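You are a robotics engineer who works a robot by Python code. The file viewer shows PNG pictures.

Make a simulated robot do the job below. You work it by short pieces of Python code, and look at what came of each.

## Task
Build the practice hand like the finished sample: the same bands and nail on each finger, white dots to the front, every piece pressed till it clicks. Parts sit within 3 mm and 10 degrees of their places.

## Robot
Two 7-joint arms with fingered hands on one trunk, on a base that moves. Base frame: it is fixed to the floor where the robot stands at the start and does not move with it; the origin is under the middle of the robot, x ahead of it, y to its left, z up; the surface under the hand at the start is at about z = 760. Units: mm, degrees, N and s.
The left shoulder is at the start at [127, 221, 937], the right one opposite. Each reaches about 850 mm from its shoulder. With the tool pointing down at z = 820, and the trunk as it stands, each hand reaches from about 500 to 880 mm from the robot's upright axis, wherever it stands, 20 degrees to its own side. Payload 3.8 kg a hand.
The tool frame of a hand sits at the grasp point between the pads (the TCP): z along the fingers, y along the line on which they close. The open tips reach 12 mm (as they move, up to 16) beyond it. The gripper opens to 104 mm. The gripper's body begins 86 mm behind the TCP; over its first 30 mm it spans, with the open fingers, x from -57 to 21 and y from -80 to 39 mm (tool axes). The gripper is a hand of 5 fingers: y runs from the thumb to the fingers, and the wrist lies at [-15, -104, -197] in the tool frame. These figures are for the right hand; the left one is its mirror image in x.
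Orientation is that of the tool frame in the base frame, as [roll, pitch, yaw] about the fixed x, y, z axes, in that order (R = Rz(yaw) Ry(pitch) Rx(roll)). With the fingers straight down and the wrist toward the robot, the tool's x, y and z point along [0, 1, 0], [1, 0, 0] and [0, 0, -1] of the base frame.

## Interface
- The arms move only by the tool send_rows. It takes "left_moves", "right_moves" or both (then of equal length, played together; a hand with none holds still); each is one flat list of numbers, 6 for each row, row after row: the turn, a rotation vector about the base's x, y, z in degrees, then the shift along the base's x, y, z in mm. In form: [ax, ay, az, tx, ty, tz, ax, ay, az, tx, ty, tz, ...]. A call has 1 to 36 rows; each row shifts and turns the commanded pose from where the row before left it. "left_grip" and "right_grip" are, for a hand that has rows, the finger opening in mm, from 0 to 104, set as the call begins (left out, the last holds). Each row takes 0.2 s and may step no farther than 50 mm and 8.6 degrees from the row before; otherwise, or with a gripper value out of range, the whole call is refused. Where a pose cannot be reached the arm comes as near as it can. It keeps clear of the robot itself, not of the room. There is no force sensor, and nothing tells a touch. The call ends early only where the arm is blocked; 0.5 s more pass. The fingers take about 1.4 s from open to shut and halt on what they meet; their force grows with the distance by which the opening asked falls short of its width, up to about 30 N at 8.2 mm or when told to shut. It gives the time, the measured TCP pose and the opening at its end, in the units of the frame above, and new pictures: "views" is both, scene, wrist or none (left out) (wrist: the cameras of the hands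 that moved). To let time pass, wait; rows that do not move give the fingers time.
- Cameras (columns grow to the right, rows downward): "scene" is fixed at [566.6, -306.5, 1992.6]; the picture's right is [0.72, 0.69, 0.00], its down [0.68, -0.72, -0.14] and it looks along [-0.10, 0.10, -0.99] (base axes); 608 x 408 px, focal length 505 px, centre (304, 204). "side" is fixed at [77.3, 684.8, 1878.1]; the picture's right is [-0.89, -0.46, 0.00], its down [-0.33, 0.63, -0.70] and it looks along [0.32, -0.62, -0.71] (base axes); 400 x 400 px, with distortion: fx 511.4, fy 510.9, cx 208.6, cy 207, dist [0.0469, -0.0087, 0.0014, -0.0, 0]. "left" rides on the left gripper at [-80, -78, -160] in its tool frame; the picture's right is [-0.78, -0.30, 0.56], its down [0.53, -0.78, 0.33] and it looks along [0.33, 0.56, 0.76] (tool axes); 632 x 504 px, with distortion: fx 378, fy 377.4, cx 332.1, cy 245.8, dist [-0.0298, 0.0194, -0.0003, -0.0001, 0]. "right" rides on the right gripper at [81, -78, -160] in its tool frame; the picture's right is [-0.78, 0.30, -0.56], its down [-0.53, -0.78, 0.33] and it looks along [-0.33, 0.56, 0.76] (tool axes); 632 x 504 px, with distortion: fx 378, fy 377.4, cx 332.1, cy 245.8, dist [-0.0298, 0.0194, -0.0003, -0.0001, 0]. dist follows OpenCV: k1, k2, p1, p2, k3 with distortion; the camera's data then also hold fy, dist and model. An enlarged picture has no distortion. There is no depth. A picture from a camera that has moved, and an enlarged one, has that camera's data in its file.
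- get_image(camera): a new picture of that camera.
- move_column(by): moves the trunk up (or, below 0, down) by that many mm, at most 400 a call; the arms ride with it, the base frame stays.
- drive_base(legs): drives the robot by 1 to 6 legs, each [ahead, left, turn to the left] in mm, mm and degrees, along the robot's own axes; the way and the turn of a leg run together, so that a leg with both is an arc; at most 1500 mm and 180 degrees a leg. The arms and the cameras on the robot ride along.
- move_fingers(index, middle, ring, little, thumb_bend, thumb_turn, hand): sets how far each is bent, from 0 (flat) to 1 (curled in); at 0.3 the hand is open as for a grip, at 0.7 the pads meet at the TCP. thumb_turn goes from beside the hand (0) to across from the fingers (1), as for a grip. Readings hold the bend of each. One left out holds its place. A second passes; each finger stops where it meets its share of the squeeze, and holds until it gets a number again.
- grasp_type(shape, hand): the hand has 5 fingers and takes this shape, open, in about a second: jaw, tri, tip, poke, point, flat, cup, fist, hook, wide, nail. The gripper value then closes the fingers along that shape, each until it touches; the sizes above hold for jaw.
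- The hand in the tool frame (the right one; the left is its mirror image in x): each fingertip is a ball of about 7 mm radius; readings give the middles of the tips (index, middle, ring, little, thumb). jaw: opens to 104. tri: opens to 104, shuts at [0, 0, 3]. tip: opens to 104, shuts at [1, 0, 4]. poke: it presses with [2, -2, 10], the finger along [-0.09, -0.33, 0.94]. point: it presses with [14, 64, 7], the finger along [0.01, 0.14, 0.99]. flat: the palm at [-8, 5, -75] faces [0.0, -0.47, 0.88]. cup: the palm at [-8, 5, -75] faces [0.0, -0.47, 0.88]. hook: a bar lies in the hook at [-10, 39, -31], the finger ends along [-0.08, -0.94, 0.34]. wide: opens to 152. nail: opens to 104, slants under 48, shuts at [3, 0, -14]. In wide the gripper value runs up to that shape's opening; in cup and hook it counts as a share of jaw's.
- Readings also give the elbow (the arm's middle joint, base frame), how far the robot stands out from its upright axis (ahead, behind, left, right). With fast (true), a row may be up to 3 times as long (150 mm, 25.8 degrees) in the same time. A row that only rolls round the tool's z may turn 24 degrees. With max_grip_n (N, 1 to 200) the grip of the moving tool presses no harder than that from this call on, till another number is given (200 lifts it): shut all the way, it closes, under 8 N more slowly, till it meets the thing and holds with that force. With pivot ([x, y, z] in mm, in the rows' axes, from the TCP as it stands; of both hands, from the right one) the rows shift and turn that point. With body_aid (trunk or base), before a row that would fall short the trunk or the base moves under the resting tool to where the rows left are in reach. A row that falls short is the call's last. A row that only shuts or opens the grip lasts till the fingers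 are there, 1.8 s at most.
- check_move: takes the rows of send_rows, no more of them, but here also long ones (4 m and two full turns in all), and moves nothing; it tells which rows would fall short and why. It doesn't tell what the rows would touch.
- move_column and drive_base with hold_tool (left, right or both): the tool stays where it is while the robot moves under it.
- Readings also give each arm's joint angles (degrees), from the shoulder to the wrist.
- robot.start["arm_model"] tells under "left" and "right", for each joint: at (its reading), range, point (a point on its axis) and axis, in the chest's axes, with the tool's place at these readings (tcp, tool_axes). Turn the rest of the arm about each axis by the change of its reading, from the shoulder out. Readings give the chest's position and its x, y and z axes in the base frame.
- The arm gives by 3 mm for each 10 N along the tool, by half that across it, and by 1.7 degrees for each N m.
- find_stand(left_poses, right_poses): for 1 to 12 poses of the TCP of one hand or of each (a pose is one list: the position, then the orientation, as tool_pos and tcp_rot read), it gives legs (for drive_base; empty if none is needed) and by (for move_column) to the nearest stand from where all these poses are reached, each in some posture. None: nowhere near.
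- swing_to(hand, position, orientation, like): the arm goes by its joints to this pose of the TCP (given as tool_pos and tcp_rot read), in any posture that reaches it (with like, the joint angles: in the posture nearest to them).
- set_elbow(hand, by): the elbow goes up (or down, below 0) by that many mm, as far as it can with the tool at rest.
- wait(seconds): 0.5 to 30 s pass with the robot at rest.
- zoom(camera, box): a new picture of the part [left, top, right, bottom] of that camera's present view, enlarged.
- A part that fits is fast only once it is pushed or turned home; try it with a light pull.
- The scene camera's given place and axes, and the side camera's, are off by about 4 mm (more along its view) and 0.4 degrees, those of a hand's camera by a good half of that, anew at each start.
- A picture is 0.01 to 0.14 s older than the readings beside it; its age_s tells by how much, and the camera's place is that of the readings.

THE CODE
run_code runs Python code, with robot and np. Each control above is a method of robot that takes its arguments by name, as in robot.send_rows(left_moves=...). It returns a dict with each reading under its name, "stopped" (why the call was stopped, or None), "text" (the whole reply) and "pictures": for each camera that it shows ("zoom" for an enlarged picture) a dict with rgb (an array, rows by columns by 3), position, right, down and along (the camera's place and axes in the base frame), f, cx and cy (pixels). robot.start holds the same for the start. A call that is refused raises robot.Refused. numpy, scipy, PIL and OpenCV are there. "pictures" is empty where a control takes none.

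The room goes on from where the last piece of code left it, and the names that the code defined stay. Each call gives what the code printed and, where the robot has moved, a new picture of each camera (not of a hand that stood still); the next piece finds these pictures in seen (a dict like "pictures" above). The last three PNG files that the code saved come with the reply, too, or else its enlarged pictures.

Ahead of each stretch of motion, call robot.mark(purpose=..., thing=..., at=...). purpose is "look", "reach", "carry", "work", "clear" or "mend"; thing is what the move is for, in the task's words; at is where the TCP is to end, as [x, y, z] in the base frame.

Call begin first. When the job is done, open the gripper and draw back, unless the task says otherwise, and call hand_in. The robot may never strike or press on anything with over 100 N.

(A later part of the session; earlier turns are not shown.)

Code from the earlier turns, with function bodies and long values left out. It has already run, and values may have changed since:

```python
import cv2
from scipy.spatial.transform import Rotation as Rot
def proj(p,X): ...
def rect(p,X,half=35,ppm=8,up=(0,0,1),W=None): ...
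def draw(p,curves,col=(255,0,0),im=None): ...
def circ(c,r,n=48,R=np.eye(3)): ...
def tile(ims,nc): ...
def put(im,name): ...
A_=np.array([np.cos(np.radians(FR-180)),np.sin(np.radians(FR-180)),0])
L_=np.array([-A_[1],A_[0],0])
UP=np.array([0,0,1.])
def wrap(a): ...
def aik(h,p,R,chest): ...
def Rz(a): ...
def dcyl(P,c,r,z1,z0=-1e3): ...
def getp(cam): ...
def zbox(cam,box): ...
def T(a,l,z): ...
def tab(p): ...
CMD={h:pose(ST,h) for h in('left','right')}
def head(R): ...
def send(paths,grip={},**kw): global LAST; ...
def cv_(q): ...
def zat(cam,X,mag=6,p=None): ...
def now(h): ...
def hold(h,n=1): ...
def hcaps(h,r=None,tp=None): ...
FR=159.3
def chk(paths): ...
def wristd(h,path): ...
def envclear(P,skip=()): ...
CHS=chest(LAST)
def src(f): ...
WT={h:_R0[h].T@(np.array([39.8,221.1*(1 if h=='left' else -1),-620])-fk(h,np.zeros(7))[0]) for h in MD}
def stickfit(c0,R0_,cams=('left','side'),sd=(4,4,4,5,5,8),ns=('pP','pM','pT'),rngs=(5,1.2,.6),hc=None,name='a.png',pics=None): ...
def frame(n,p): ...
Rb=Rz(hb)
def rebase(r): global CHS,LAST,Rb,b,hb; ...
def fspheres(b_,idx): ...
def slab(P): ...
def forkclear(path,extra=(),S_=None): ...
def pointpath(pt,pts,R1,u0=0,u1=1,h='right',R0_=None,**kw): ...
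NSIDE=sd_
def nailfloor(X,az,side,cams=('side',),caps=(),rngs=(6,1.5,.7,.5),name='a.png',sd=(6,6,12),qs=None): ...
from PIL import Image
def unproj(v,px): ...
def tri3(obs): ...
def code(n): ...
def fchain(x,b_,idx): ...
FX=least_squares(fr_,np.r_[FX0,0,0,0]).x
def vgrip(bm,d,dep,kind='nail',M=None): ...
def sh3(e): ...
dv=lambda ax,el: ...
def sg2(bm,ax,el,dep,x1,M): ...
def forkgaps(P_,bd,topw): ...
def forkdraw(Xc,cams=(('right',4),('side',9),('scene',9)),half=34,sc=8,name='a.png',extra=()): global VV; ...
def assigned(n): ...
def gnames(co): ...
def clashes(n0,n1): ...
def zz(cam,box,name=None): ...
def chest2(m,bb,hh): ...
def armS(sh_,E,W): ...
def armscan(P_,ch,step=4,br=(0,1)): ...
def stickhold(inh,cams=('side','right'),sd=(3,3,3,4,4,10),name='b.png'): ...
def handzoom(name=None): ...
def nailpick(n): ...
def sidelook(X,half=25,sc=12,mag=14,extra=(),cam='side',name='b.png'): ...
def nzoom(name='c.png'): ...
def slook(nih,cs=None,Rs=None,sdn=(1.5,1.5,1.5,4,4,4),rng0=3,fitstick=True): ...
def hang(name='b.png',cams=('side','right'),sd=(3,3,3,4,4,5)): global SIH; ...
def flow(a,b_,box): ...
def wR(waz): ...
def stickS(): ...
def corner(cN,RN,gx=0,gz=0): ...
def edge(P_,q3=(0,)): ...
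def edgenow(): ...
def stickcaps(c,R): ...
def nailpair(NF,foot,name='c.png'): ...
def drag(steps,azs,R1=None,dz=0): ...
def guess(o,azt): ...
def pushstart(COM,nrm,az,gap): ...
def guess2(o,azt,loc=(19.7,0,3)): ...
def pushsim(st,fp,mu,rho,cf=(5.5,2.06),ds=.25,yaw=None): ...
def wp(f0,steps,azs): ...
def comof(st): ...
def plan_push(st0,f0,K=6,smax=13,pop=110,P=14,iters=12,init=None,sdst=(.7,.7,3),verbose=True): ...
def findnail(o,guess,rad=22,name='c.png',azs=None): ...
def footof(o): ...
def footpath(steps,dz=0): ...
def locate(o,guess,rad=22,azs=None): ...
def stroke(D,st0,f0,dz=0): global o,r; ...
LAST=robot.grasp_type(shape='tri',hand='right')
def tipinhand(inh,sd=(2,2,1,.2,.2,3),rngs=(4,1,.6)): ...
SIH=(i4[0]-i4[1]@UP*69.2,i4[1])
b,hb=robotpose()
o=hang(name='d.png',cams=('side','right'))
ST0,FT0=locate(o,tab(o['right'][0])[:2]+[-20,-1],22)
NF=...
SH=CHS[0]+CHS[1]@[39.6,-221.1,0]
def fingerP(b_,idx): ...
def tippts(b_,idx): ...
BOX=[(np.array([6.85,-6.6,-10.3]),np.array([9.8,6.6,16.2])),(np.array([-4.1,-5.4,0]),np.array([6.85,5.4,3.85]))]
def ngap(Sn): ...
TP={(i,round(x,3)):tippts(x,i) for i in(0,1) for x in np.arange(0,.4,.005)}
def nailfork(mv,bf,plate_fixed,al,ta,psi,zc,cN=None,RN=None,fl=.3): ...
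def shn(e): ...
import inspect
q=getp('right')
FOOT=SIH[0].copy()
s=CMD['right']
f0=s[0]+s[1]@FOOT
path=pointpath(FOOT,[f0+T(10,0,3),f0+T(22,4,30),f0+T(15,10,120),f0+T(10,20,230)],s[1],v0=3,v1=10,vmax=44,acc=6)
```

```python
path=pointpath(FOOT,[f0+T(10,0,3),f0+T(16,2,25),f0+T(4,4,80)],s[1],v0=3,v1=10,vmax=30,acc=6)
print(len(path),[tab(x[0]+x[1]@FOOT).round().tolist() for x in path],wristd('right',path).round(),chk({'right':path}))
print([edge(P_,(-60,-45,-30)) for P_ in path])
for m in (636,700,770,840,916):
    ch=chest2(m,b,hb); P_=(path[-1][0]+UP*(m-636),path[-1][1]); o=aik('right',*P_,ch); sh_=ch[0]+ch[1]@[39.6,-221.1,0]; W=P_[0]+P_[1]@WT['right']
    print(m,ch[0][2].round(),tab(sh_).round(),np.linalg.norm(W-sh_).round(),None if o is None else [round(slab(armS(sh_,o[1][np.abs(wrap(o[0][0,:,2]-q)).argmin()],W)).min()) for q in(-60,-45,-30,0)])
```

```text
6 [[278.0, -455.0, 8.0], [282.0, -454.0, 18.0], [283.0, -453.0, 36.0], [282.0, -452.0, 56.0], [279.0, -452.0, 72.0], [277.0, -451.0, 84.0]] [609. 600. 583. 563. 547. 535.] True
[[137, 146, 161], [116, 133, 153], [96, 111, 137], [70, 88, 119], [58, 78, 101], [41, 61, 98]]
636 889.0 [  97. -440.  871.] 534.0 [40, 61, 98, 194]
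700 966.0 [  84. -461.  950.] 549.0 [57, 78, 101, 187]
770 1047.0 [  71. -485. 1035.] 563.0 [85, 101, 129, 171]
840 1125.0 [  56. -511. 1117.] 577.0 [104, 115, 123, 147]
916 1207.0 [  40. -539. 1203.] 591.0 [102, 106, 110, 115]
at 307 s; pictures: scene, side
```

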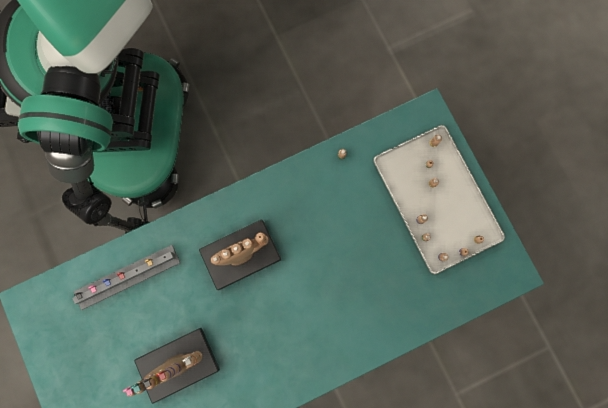

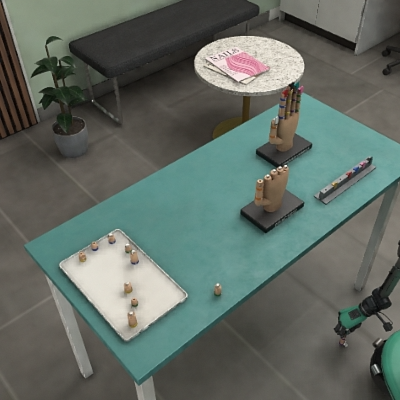

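```python
robot.mark(purpose='mend',thing='purple finger (bring it back up to the table)',at=[float(x) for x in path[-1][0]+UP*280])
r=send({'right':path}); e=edgenow()
NF=nailfloor(NF[0],NF[2],NSIDE,cams=('side',),rngs=(2.5,1.2,.7,.5),name='e.png',sd=(2,2,4)); NFs=NF
NFr=nailfloor(NF[0],NF[2],NSIDE,cams=('right',),rngs=(4,2.5,1.2,.7,.5),name='d.png',sd=(4,4,6))
print(e)
```

```text
right t 308.3 tab [ 274.27 -450.    165.9 ] head 62.9 err [0.07 0.21 0.5 ] rot [-0.09  0.05 -0.01] open 13.1 q [ -7.  42. -28.  73.  77.  19. -34.] chest z 891.7
elbow [ 199. -637.  675.] edge clearance 101
nail [ 253.3  -461.08    5.75] long axis az (table) -73.9 plate toward [0.96 0.28 0.1 ]
nail [ 252.74 -459.72    5.75] long axis az (table) -72.7 plate toward [0.95 0.3  0.1 ]
100.95571745066596
at 308 s; pictures: scene, right, side, e.png, d.png
```

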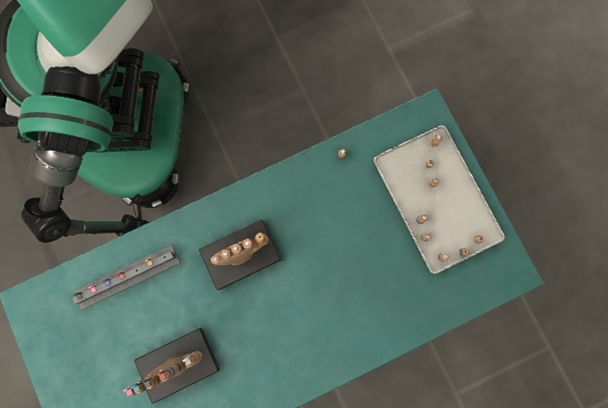

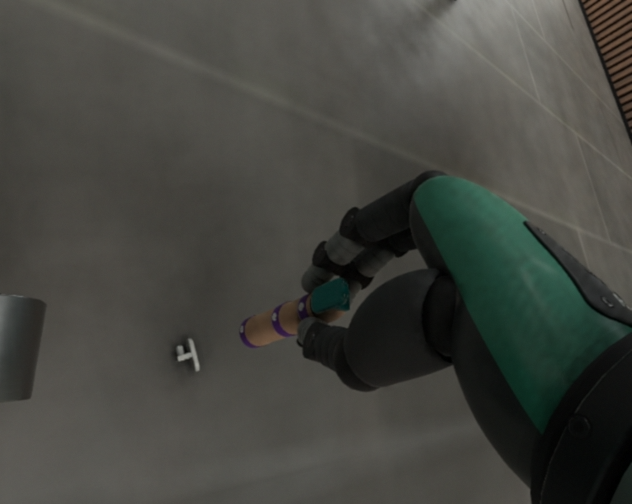

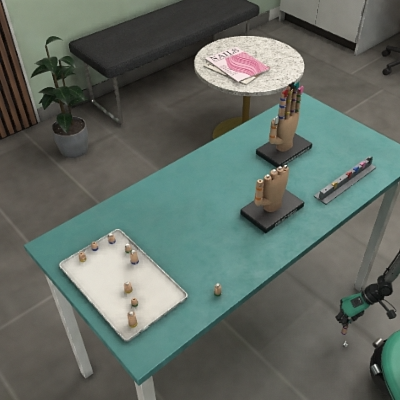

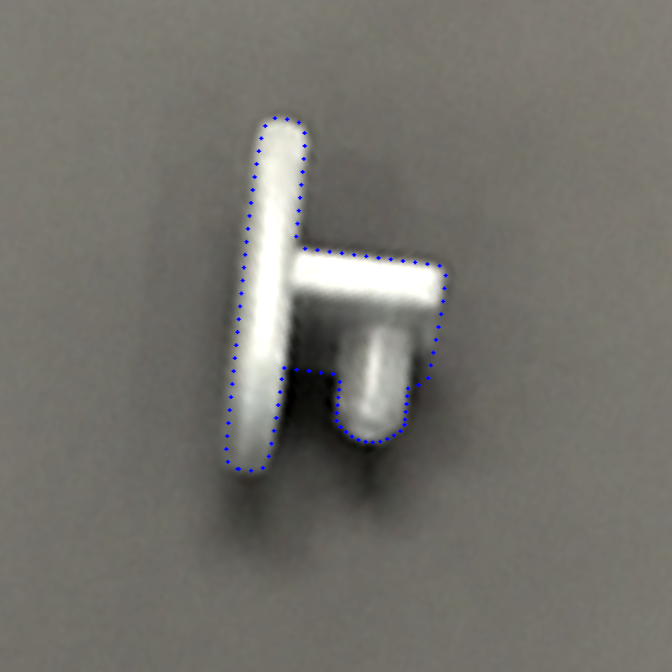

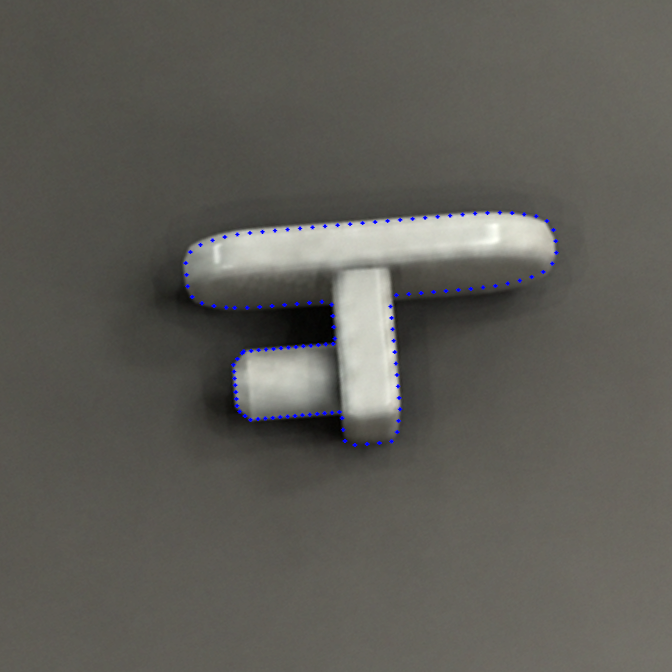

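```python
r=robot.move_column(by=280); rebase(r); SH=CHS[0]+CHS[1]@[39.6,-221.1,0]; print(tab(SH)); edgenow()
o=hang(cams=('right',)); FOOT=SIH[0].copy()
s=CMD['right']; f0=s[0]+s[1]@FOOT; print(tab(f0))
def upR(hd):
    R=SIH[1].T; return Rz(hd-head(R))@R
R1=upR(62); print('dot rel',wrap(np.degrees(np.arctan2(*(R1@SIH[1])[1::-1,0]))-FR+180))
f1=T(445,-45,760.6+22)
path=pointpath(FOOT,[f0+T(-10,120,60),T(240,-110,560),T(230,-40,860),T(400,-45,880),f1],R1,v0=8,v1=8,vmax=46,acc=9)
print(len(path),[tab(x[0]+x[1]@FOOT).round().tolist() for x in path],wristd('right',path).round())
forkclear(path,S_=stickS()); print(chk({'right':path})); print([edge(P_,(-60,-30,0)) for P_ in path])
for k in(len(path)//2,-1): armscan(path[k],CHS,6,(0,))
```

```text
robot [-171.4 -462.8    0. ] rel heading 60.0 chest [-328.5, -378.3, 1208.8] [0.7724, 0.6295, -0.0843] [-281.0, 175.0] stopped None
left t 312.2 tab [-197.15   99.65  919.4 ] head 26.8 err [0. 0. 0.] rot [0. 0. 0.] open 28.0 q [  14.   50.   -1.  110. -116.   76.  164.] chest z 1208.8
right t 312.2 tab [ 272.71 -449.84  444.1 ] head 62.8 err [0. 0. 0.] rot [0. 0. 0.] open 13.5 q [ -7.  30. -30.  46.  42.  10.  -4.] chest z 1208.8
[  37.47 -546.81 1205.46]
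elbow [ 137. -642.  942.] edge clearance 112
stick foot [ 274.81 -449.62  363.13] axis [ 0.68  1.42 57.28] dot rel 173.1 sd [0.3  0.14 0.76 0.08 0.13 0.32]
    right foot in tool [ 5.5  0.3 81.7] top [ -1.3   3.  -11.4] L 298.6
[ 273.23 -449.62  362.25]
dot rel 172.2913816324713
21 [[272.0, -438.0, 368.0], [271.0, -420.0, 378.0], [268.0, -394.0, 393.0], [265.0, -362.0, 414.0], [262.0, -326.0, 441.0], [260.0, -292.0, 470.0], [258.0, -259.0, 501.0], [258.0, -228.0, 534.0], [258.0, -199.0, 568.0], [261.0, -172.0, 604.0], [265.0, -147.0, 641.0], [272.0, -123.0, 679.0], [283.0, -102.0, 717.0], [298.0, -82.0, 755.0], [320.0, -66.0, 790.0], [350.0, -54.0, 816.0], [383.0, -48.0, 826.0], [411.0, -45.0, 819.0], [429.0, -45.0, 806.0], [440.0, -45.0, 792.0], [445.0, -45.0, 783.0]] [589. 579. 567. 550. 532. 514. 498. 483. 470. 460. 453. 449. 450. 456. 467. 485. 506. 526. 540. 550. 556.]
clear [(109, 'slab'), (105, 'slab'), (102, 'slab'), (99, 'slab'), (94, 'slab'), (83, 'slab'), (64, 'slab'), (44, 'slab'), (36, 'slab'), (34, 'slab'), (32, 'slab'), (32, 'slab'), (52, 'slab'), (48, 'slab'), (41, 'slab'), (46, 'slab'), (60, 'slab'), (58, 'slab'), (45, 'slab'), (31, 'slab'), (22, 'slab')]
True
[[104, 111, 115], [103, 109, 112], [103, 108, 108], [103, 105, 105], [105, 105, 105], [107, 108, 108], [111, 111, 111], [119, 119, 119], [134, 134, 134], [153, 153, 153], [175, 175, 175], [201, 191, 201], [228, 192, 228], [245, 197, 251], [261, 207, 245], [277, 213, 228], [275, 224, 227], [281, 232, 226], [282, 236, 226], [272, 232, 227], [262, 232, 227]]
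shoulder [  37. -547. 1205.] wrist [ 214. -244.  919.] d 453.0
0 0 [  3.   0.   0.  98.  -2. -58.  -3.] elbow [  49. -528.  913.] lim 23.0 edge 175.0
0 30 [  7. -23.  20.  98.  -9. -56. -29.] elbow [ -34. -459.  935.] lim -0.0 edge 175.0
0 240 [  89.   43. -133.   98.   18.  -42.  102.] elbow [ 310. -446. 1161.] lim 14.0 edge 175.0
0 270 [ 56.  52. -90.  98.  17. -48.  74.] elbow [ 300. -519. 1078.] lim 57.0 edge 175.0
0 300 [ 23.  43. -47.  98.  13. -54.  47.] elbow [ 242. -563.  996.] lim 61.0 edge 175.0
0 330 [  7.  23. -19.  98.   6. -57.  22.] elbow [ 150. -566.  935.] lim 46.0 edge 175.0
shoulder [  37. -547. 1205.] wrist [ 392. -145. 1059.] d 555.8
0 0 [ 44.  12.   2.  65.  10. -66. -11.] elbow [ 192. -400. 1003.] lim 35.0 edge 230.0
0 30 [ 49.  -5.  27.  65.  -9. -66. -27.] elbow [ 139. -350. 1013.] lim 18.0 edge 250.0
0 60 [ 60. -17.  54.  65. -28. -61. -43.] elbow [ 104. -304. 1055.] lim 6.0 edge 262.0
0 90 [ 76. -23.  85.  65. -46. -52. -58.] elbow [  95. -272. 1120.] lim -0.0 edge 262.0
0 120 [ 94. -20. 117.  65. -64. -40. -70.] elbow [ 114. -264. 1189.] lim 3.0 edge 262.0
0 150 [107.  -9. 145.  65. -83. -26. -77.] elbow [ 157. -282. 1245.] lim 2.0 edge 262.0
0 240 [ 103.   38. -135.   65.   85.  -24.   38.] elbow [ 300. -417. 1220.] lim 12.0 edge 262.0
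0 270 [ 83.  45. -96.  65.  65. -39.  31.] elbow [ 309. -449. 1155.] lim 51.0 edge 262.0
0 300 [ 61.  41. -56.  65.  47. -52.  19.] elbow [ 290. -457. 1086.] lim 63.0 edge 262.0
0 330 [ 48.  28. -24.  65.  29. -61.   5.] elbow [ 247. -439. 1030.] lim 51.0 edge 228.0
at 312 s; pictures: scene, right, left, side, b.png
```

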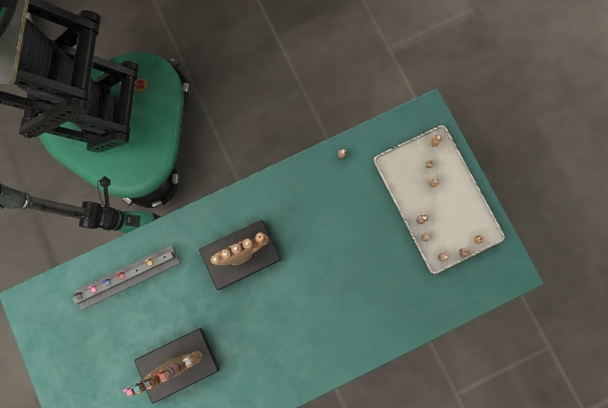

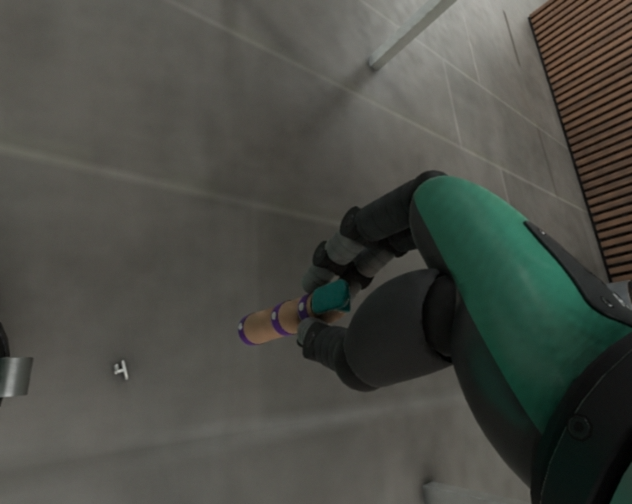

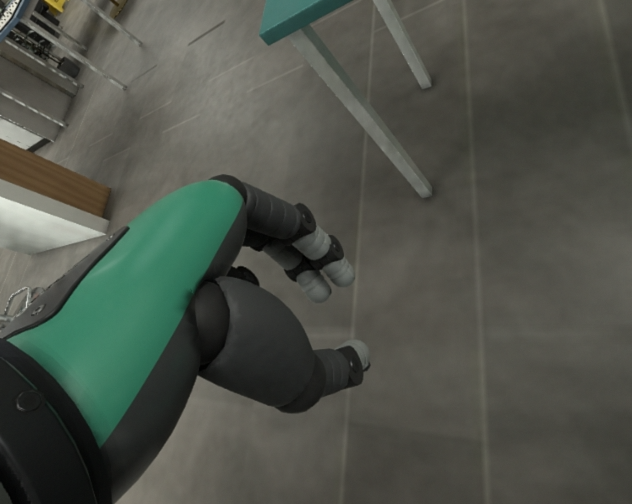

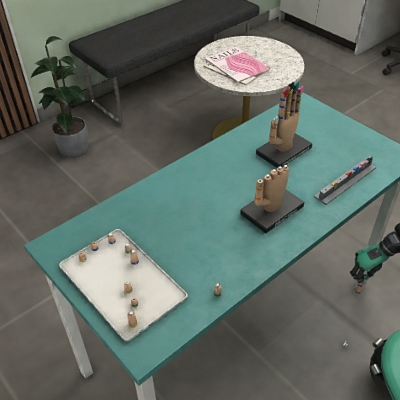

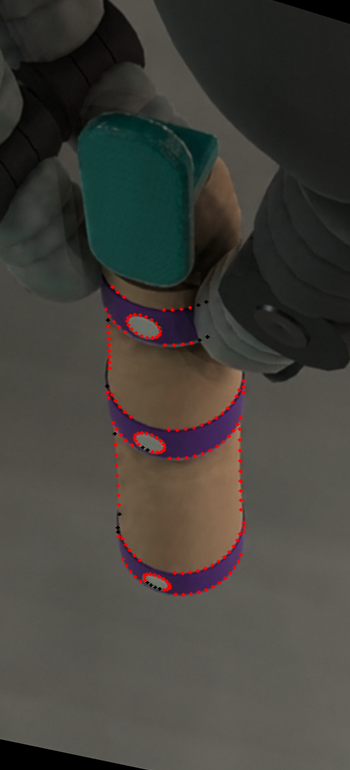

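```python
R1=upR(66)
path=pointpath(FOOT,[f0+T(-25,120,60),T(215,-110,560),T(225,-40,860),T(400,-45,880),f1],R1,v0=8,v1=8,vmax=46,acc=9)
assert forkclear(path,S_=stickS())>20 and chk({'right':path})
robot.mark(purpose='mend',thing='purple finger (stand it on the table to free the hand for the white nail)',at=[float(x) for x in path[-1][0]-UP*22])
r=send({'right':path}); edgenow(); o=hang(cams=('side','right'))
```

```text
clear [(110, 'slab'), (108, 'slab'), (107, 'slab'), (106, 'slab'), (102, 'slab'), (92, 'slab'), (73, 'slab'), (56, 'slab'), (50, 'slab'), (48, 'slab'), (45, 'slab'), (45, 'slab'), (61, 'slab'), (55, 'slab'), (47, 'slab'), (49, 'slab'), (60, 'slab'), (58, 'slab'), (45, 'slab'), (32, 'slab'), (22, 'slab')]
right t 316.9 tab [444.74 -47.03 866.  ] head 65.7 err [1.21 0.24 1.59] rot [ 0.13 -0.01 -0.27] open 11.2 q [ 45.  17.  -5.  63.  20. -64. -11.] chest z 1210.9
elbow [ 211. -413. 1015.] edge clearance 230
stick foot [450.65 -42.53 782.65] axis [-3.5  -2.01 57.16] dot rel 175.0 sd [1.31 1.3  2.17 0.16 0.13 0.73]
    side foot in tool [ 2.7  4.9 83.9] top [ 0.1  2.6 -9.4] L 302.1
stick foot [449.77 -42.14 784.01] axis [-3.46 -2.14 57.16] dot rel 175.3 sd [0.33 0.15 0.74 0.08 0.11 0.34]
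    right foot in tool [ 3.6  4.9 82.5] top [  0.8   2.5 -10.8] L 300.9
at 317 s; pictures: scene, right, side, b.png, a.png
```

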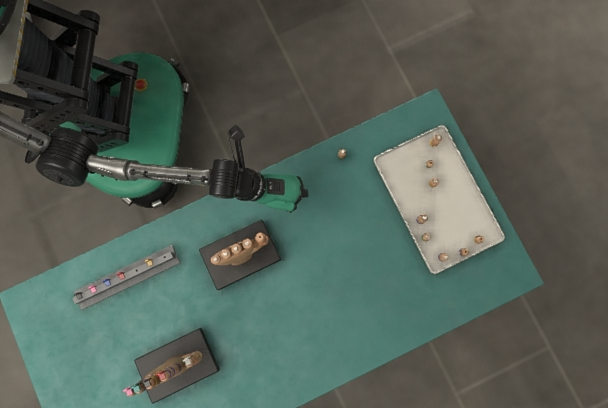

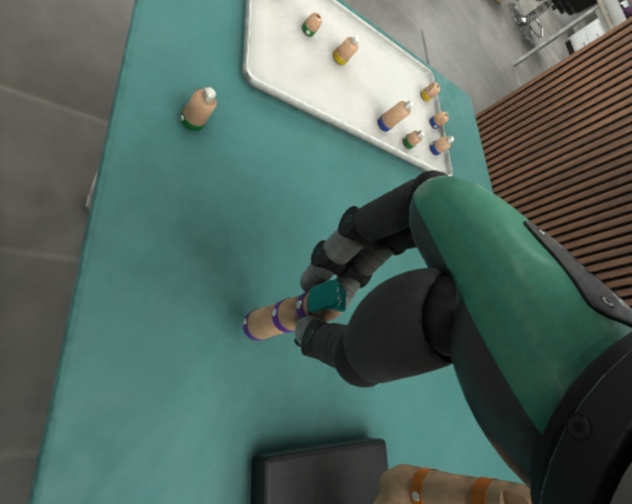

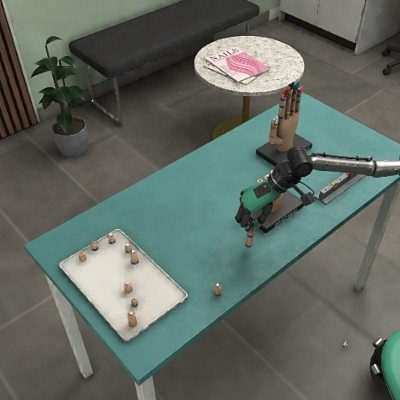

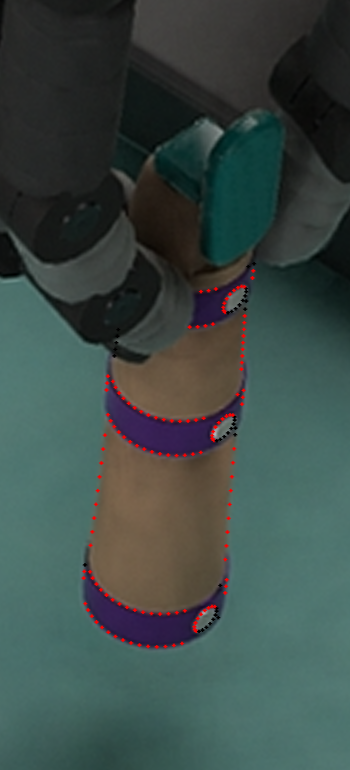

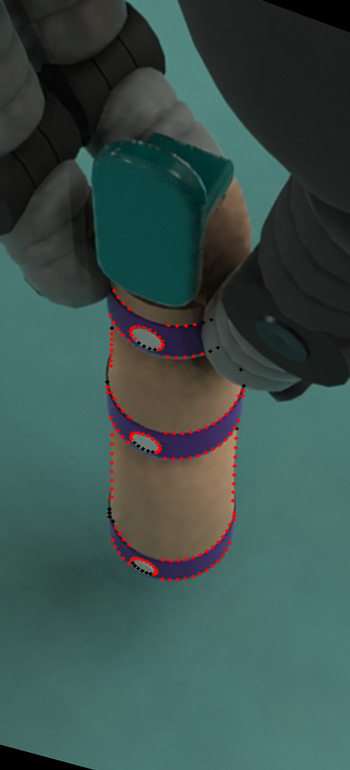

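```python
c,Rk=o['right']; c=(c+o['side'][0])/2; ax=(o['right'][1][:,2]+o['side'][1][:,2]); ax/=np.linalg.norm(ax); dR=Rot.from_rotvec(np.cross(ax,UP)).as_matrix(); s=CMD['right']; p,Rt=now('right')
ft=Rt.T@(c-p); f0=s[0]+s[1]@ft; R1=dR@s[1]; dz=c[2]-760.6
path=[]
for u,z in((.5,7),(.9,14),(1,19),(1,dz-1.2),(1,dz+.8)):
    R=Rot.from_rotvec(np.cross(ax,UP)*u).as_matrix()@s[1]; path.append((f0-UP*z-R@ft,R))
assert chk({'right':path})
r=send({'right':path}); o=hang(cams=('side','right'))
```

```text
right t 318.4 tab [450.05 -43.85 842.2 ] head 65.8 err [1.47 0.41 0.99] rot [ 0.36 -0.04 -0.24] open 12.5 q [ 49.  16.  -5.  53.  22. -62. -14.] chest z 1210.9
stick foot [449.86 -44.51 760.1 ] axis [ 0.71  1.37 57.28] dot rel 176.8 sd [1.3  1.28 2.19 0.14 0.13 0.66]
    side foot in tool [ 2.5  2.3 82.5] top [ -0.5   2.7 -10.9] L 299.8
stick foot [448.86 -43.74 761.02] axis [ 0.56  1.29 57.28] dot rel 176.5 sd [0.26 0.11 0.71 0.08 0.11 0.33]
    right foot in tool [ 3.7  2.6 81.5] top [  0.9   2.8 -11.9] L 299.1
at 318 s; pictures: scene, right, side, b.png, a.png
```

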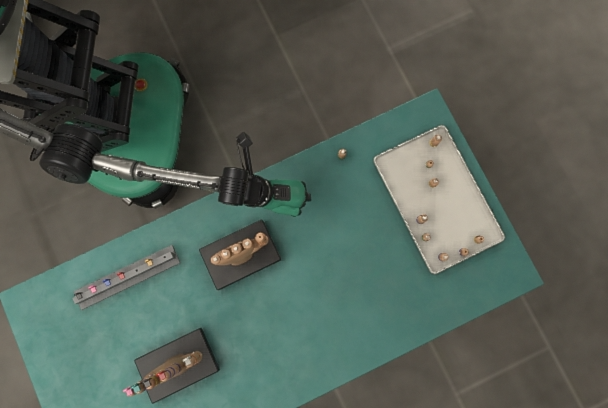

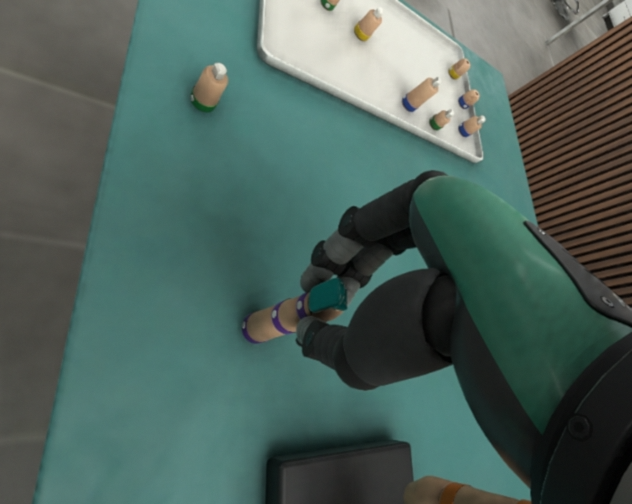

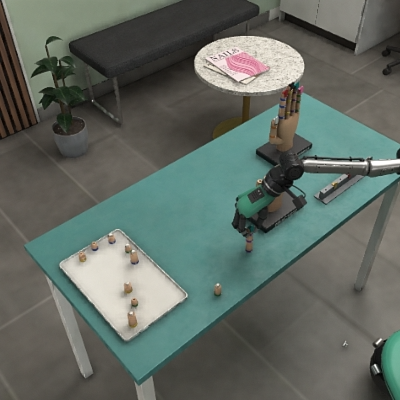

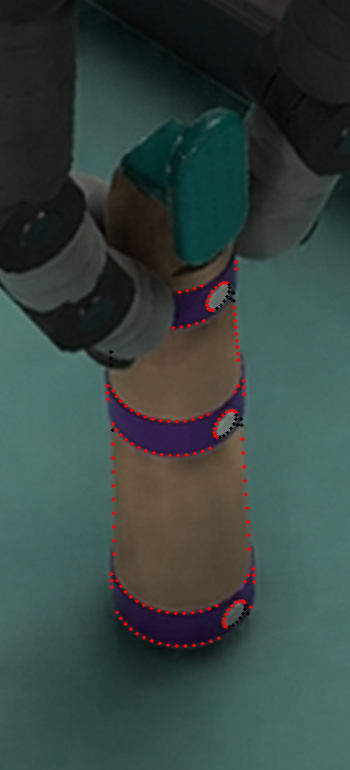

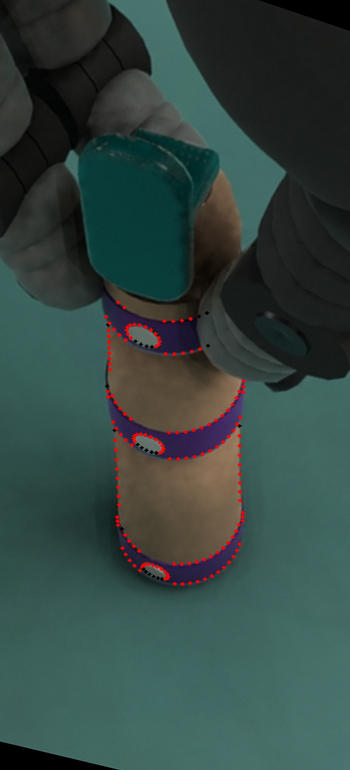

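```python
s=CMD['right']; r=send({'right':[(s[0]+T(-.7,-1.7,0),s[1])]})
robot.mark(purpose='clear',thing='purple finger (let go, standing on the table)',at=[float(x) for x in CMD['right'][0]])
r=send({'right':hold('right',2)},grip={'right':16}); r=send({'right':hold('right',1)},grip={'right':36})
p,Rt=now('right'); c,Rk=stickfit(o['side'][0],o['side'][1],cams=('side','right'),hc=hcaps('right',tp=(p,Rt)),name='a.png')
STICK=(np.r_[c[:2],760.6],np.degrees(np.arctan2(Rk[1,0],Rk[0,0]))); print(tab(STICK[0]),STICK[1])
print(LAST['right_bend'],LAST['right_fingertips'])
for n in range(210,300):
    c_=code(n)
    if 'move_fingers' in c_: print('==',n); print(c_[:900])
```

```text
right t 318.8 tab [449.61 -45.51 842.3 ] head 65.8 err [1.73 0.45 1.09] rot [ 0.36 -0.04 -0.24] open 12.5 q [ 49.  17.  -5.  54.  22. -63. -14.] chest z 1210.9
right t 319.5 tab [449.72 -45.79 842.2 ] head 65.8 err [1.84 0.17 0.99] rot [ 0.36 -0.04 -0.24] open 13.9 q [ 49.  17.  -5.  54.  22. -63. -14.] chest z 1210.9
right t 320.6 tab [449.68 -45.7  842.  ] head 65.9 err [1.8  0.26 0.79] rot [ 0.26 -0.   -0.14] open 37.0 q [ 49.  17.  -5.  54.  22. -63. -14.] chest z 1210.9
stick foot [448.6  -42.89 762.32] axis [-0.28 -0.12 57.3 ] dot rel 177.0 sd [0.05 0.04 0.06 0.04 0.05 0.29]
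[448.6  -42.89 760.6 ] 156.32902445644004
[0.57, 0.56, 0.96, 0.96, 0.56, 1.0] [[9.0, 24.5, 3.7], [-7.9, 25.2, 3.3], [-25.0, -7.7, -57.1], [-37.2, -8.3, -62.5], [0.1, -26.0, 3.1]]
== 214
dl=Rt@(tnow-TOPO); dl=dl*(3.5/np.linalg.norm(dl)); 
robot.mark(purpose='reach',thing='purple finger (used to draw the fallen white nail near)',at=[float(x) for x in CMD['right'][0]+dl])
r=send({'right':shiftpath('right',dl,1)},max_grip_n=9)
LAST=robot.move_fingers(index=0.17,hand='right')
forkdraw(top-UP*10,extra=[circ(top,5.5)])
at 321 s; pictures: scene, right, side, a.png
```

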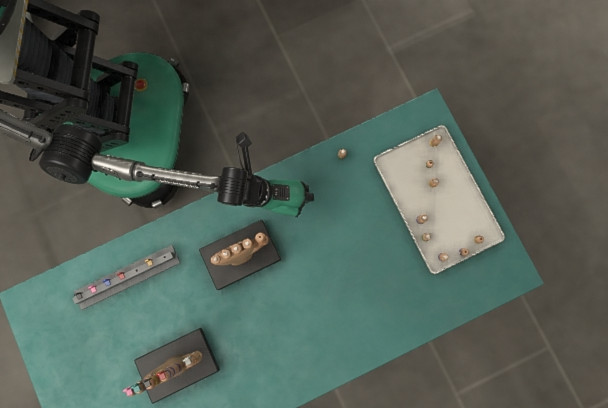

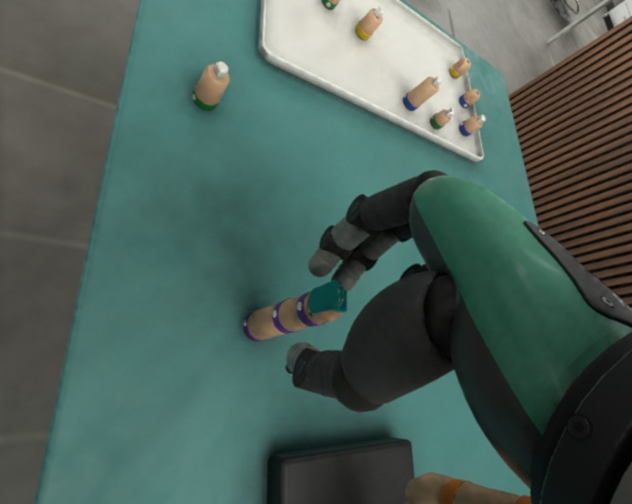

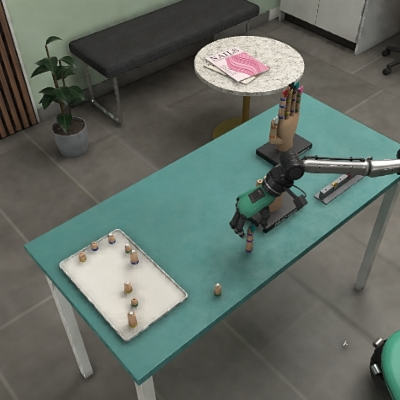

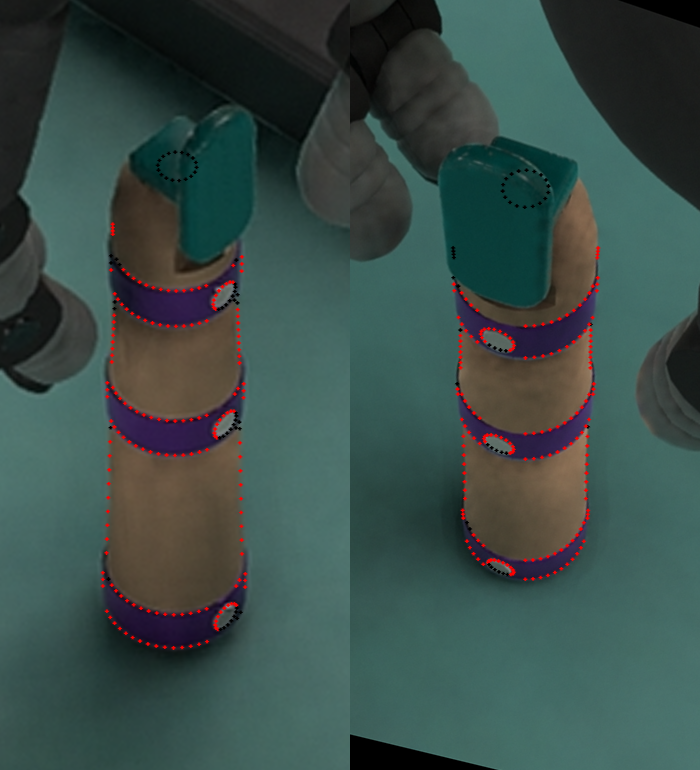

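```python
def tableclear(P):
    d={'slab':slab(P).min()}
    if P[:,2].max()>760:
        k=P[:,2]>745; Q=P[k]; d.update([envclear(Q)[::-1]])
        if STICK is not None: d['stick']=dcyl(Q,STICK[0],10.3,STICK[0][2]+110).min()
        a=Q[:,:3]@A_; l=Q[:,:3]@L_; d['rack']=(np.linalg.norm(np.c_[np.maximum(np.abs(a-442)-24,0),np.maximum(np.abs(l+478)-130,0),np.maximum(Q[:,2]-811,0)],axis=1)-Q[:,3]).min()
    k=min(d,key=d.get); return d[k],k
CHH=CHS; SHH=SH.copy(); SH=T(95.5,-445,872)
NF=(np.r_[(NFs[0][:2]+NFr[0][:2])/2,5.75],NFr[1],NFr[2])
for mv,bfs in((1,(.12,.14,.17,.2,.24,.28)),(0,(.16,.2,.25,.3))):
    for bf in bfs:
        for pf in(0,1):
            rs=[(al,ta,e) for al in(-9,-6,-3,0,3,6,9) for ta in(-10,-5,0,5,10) for e in [nailfork(mv,bf,pf,al,ta,0,1.5)] if e and e['d']<620]
            if rs: al,ta,e=min(rs,key=lambda t:max(t[2]['cone'])); print('mv',mv,'bf',bf,'pf',pf,'al',al,'ta',ta,shn(e),'head',round(head(e['R'])),'cam',tab(e['p']+e['R']@[81,-78,-160]).round())
            else: print(mv,bf,pf,'out of reach',shn(nailfork(mv,bf,pf,0,0,0,1.5)))
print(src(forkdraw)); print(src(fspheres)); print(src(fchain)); print(FX)
```

```text
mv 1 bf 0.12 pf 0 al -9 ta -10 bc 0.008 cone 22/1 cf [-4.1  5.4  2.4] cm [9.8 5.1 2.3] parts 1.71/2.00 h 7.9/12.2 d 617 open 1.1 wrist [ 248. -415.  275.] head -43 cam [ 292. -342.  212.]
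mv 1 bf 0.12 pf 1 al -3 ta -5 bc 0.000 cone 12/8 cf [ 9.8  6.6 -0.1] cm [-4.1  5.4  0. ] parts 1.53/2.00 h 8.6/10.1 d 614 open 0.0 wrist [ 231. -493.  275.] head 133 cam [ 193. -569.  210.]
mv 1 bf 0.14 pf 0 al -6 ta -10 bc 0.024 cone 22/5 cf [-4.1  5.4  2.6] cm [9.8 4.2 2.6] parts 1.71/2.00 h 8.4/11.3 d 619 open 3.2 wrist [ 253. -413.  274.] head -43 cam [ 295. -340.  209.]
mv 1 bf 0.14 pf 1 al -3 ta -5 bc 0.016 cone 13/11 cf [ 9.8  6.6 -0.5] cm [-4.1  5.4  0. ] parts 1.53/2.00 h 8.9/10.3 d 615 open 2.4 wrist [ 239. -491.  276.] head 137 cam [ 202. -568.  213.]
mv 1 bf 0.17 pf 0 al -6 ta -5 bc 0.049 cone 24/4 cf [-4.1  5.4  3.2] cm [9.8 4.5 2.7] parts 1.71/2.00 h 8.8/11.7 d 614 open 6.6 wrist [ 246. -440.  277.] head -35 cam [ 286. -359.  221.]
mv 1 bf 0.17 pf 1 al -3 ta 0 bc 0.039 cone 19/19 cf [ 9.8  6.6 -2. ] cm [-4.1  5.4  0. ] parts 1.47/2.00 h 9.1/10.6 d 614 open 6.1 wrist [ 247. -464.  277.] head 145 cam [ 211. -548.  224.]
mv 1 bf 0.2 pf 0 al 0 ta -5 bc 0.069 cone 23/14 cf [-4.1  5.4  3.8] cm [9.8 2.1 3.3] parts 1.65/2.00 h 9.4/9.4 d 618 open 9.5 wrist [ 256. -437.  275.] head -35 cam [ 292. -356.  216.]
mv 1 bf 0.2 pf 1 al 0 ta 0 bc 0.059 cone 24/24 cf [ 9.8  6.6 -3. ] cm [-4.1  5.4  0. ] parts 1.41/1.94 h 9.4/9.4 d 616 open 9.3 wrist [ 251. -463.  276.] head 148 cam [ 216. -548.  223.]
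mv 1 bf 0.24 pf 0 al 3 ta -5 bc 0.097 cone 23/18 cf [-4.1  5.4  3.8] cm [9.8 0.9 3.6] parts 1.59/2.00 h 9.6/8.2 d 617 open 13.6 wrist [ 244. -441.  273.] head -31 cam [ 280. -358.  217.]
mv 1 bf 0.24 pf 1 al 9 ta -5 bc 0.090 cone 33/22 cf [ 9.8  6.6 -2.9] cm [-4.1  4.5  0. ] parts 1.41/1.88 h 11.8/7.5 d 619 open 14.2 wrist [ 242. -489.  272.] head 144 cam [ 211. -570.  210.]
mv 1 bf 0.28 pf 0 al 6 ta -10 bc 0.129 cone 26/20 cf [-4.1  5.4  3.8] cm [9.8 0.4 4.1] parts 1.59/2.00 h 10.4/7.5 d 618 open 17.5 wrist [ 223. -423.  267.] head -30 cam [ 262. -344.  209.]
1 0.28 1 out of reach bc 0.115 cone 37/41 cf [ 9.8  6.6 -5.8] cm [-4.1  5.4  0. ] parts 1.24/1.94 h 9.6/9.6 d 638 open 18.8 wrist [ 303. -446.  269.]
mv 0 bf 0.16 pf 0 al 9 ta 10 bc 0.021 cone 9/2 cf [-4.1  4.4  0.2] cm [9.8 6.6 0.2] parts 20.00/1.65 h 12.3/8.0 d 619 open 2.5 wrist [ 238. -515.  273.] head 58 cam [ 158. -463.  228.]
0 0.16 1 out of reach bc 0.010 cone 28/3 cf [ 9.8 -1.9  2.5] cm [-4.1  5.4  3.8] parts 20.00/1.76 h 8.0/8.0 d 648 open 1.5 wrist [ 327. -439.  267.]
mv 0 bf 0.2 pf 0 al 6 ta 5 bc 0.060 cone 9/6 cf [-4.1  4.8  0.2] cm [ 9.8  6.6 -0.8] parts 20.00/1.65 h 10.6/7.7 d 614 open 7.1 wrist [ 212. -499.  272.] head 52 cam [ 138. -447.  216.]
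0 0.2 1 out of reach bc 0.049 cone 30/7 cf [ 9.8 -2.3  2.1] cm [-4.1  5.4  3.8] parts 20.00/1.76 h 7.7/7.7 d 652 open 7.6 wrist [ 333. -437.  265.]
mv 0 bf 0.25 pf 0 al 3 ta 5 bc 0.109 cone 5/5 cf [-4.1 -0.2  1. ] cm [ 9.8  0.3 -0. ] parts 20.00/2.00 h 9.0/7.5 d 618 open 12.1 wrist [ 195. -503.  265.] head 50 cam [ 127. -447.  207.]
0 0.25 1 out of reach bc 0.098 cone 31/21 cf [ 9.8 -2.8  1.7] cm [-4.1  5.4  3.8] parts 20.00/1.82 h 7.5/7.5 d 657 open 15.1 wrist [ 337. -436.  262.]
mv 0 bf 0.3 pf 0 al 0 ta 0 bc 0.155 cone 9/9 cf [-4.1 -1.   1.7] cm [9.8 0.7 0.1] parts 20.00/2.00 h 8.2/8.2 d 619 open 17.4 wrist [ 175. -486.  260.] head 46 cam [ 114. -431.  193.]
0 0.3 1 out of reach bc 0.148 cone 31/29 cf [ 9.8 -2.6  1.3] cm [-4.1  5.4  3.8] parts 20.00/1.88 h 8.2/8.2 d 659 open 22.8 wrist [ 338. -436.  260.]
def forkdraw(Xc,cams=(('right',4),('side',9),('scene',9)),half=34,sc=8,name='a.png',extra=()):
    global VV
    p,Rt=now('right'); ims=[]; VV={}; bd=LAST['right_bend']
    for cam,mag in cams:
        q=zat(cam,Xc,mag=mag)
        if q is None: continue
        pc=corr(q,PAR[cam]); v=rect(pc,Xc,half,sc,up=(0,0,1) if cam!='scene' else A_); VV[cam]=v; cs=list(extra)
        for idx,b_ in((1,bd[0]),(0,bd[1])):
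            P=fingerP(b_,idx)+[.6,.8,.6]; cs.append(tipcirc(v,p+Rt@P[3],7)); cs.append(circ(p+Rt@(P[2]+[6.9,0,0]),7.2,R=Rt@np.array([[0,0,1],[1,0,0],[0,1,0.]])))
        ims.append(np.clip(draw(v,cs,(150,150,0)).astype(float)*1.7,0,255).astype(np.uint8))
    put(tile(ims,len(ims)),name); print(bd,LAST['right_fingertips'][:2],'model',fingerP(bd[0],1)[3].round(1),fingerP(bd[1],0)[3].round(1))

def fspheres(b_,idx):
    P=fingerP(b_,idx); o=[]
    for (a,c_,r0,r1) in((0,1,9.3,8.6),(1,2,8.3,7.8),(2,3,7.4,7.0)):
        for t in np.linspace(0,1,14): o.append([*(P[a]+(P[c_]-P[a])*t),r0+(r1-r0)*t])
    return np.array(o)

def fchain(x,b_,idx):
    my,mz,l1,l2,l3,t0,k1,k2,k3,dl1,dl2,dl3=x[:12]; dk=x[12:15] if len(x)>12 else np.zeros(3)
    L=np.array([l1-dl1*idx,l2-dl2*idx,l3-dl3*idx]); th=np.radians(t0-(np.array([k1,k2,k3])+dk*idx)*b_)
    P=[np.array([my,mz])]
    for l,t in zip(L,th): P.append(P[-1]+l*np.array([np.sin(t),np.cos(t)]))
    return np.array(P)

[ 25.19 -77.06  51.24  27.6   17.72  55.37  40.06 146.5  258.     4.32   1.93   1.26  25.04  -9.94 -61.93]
at 321 s; pictures: none, as the robot has not moved
```

```python
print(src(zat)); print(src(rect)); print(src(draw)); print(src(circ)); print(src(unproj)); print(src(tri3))
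cand={k:nailfork(0,bf,0,al,ta,ps,1.5) for k,(bf,al,ta,ps) in dict(a=(.25,3,5,0),b=(.3,0,0,0),c=(.22,4,5,0)).items()}
ims=[]
for cam,mag in(('scene',3),('side',3.5)):
    q=zat(cam,T(80,-400,150),mag=mag); pc=cv_(q); im=np.clip(pc['rgb'].astype(float)*1.6,0,255).astype(np.uint8).copy()
    for k,e in cand.items():
        X=e['p']+e['R']@[81,-78,-160]; u=proj(pc,X); cv2.circle(im,tuple(np.round(u).astype(int)),4,(255,0,0),1); cv2.putText(im,k,tuple(np.round(u+5).astype(int)),0,.5,(255,0,0))
        u2=proj(pc,np.r_[X[:2],0]); cv2.line(im,tuple(np.round(u).astype(int)),tuple(np.round(u2).astype(int)),(255,255,0),1)
    ims.append(im)
for i,im in enumerate(ims): put(im,'ab'[i]+'.png')
```

```text
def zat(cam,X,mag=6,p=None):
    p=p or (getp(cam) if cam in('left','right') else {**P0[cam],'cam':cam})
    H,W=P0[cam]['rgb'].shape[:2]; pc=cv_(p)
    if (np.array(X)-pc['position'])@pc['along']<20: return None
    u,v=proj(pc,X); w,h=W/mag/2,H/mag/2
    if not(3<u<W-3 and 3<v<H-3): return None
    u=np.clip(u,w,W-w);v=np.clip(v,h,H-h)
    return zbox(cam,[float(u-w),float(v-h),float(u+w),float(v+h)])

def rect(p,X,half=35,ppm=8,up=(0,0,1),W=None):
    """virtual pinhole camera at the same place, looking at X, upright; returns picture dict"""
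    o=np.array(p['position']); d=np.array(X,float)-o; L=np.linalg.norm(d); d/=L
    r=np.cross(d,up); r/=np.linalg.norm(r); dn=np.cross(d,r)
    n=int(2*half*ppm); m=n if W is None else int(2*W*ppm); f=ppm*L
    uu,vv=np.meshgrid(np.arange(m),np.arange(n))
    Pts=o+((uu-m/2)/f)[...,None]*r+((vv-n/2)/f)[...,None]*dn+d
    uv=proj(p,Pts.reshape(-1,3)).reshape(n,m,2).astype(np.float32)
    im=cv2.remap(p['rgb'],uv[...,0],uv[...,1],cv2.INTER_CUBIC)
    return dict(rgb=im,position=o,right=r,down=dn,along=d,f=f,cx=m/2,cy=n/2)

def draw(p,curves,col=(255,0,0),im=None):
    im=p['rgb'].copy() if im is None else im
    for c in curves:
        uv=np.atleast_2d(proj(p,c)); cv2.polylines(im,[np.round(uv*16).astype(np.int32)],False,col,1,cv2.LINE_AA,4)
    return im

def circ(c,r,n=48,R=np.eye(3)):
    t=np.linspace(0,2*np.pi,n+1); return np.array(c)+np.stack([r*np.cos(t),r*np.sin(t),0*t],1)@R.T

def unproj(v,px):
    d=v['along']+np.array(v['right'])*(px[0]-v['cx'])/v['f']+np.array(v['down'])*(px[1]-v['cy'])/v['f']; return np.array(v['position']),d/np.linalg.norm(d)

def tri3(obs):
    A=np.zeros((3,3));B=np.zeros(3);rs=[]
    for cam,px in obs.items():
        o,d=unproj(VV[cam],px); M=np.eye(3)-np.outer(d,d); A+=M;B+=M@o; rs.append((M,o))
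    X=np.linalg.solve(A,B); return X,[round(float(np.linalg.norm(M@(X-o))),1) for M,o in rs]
at 321 s; pictures: a.png, b.png
```

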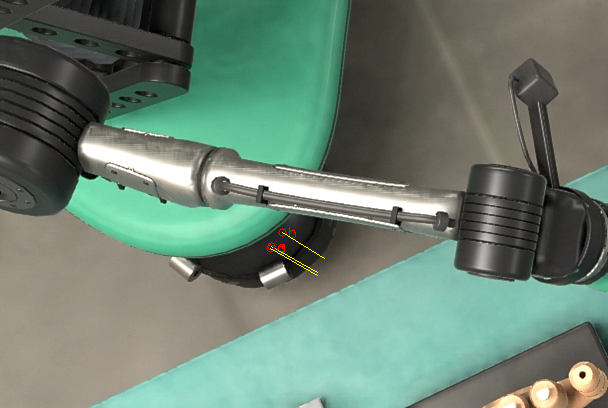

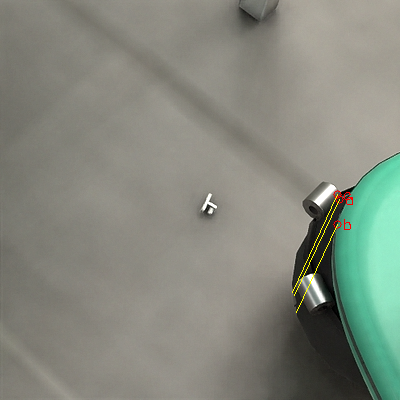

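```python
def orthoR(pc,z,x0=-400,x1=450,y0=-480,y1=380,s=1.0):
    xs=np.arange(x1,x0,-1/s); ys=np.arange(y1,y0,-1/s); Y,X=np.meshgrid(ys,xs); Pw=b+np.stack([X,Y,np.full_like(X,z)],-1)@Rb.T
    uv=proj(pc,Pw.reshape(-1,3)).reshape(*X.shape,2).astype(np.float32); im=np.clip(cv2.remap(pc['rgb'],uv[...,0],uv[...,1],cv2.INTER_CUBIC).astype(float)*1.5,0,255).astype(np.uint8)
    for x in range(-400,451,100): cv2.line(im,(0,int((x1-x)*s)),(im.shape[1],int((x1-x)*s)),(255,255,0),1); cv2.putText(im,str(x),(2,int((x1-x)*s)-2),0,.45,(255,0,0))
    for y in range(-400,401,100): cv2.line(im,(int((y1-y)*s),0),(int((y1-y)*s),im.shape[0]),(255,255,0),1); cv2.putText(im,str(y),(int((y1-y)*s)+2,14),0,.45,(255,0,0))
    return im
pcs=cv_(zbox('scene',[0,0,340,228])); pcd=cv_(zbox('side',[270,270,400,400]))
put(tile([orthoR(pcs,200),orthoR(pcd,200)],2),'a.png')
VV={'scene':cv_(zat('scene',T(80,-400,150),mag=3)),'side':cv_(zat('side',T(80,-400,150),mag=3.5))}
for o_ in(dict(scene=(273,275),side=(315,291)),dict(scene=(184,268),side=(320,198))):
    X,e=tri3(o_); print(tab(X),Rb.T@(X-b),e)
print(LAST['stands out'])
```

```text
[ 109.14 -495.45  -24.42] [ 112.02 -259.22  -24.42] [14.4, 14.4]
[ 124.43 -524.48  144.96] [  94.52 -286.98  144.96] [52.4, 52.4]
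[739.0, 363.0, 518.0, 388.0]
at 321 s; pictures: a.png
```

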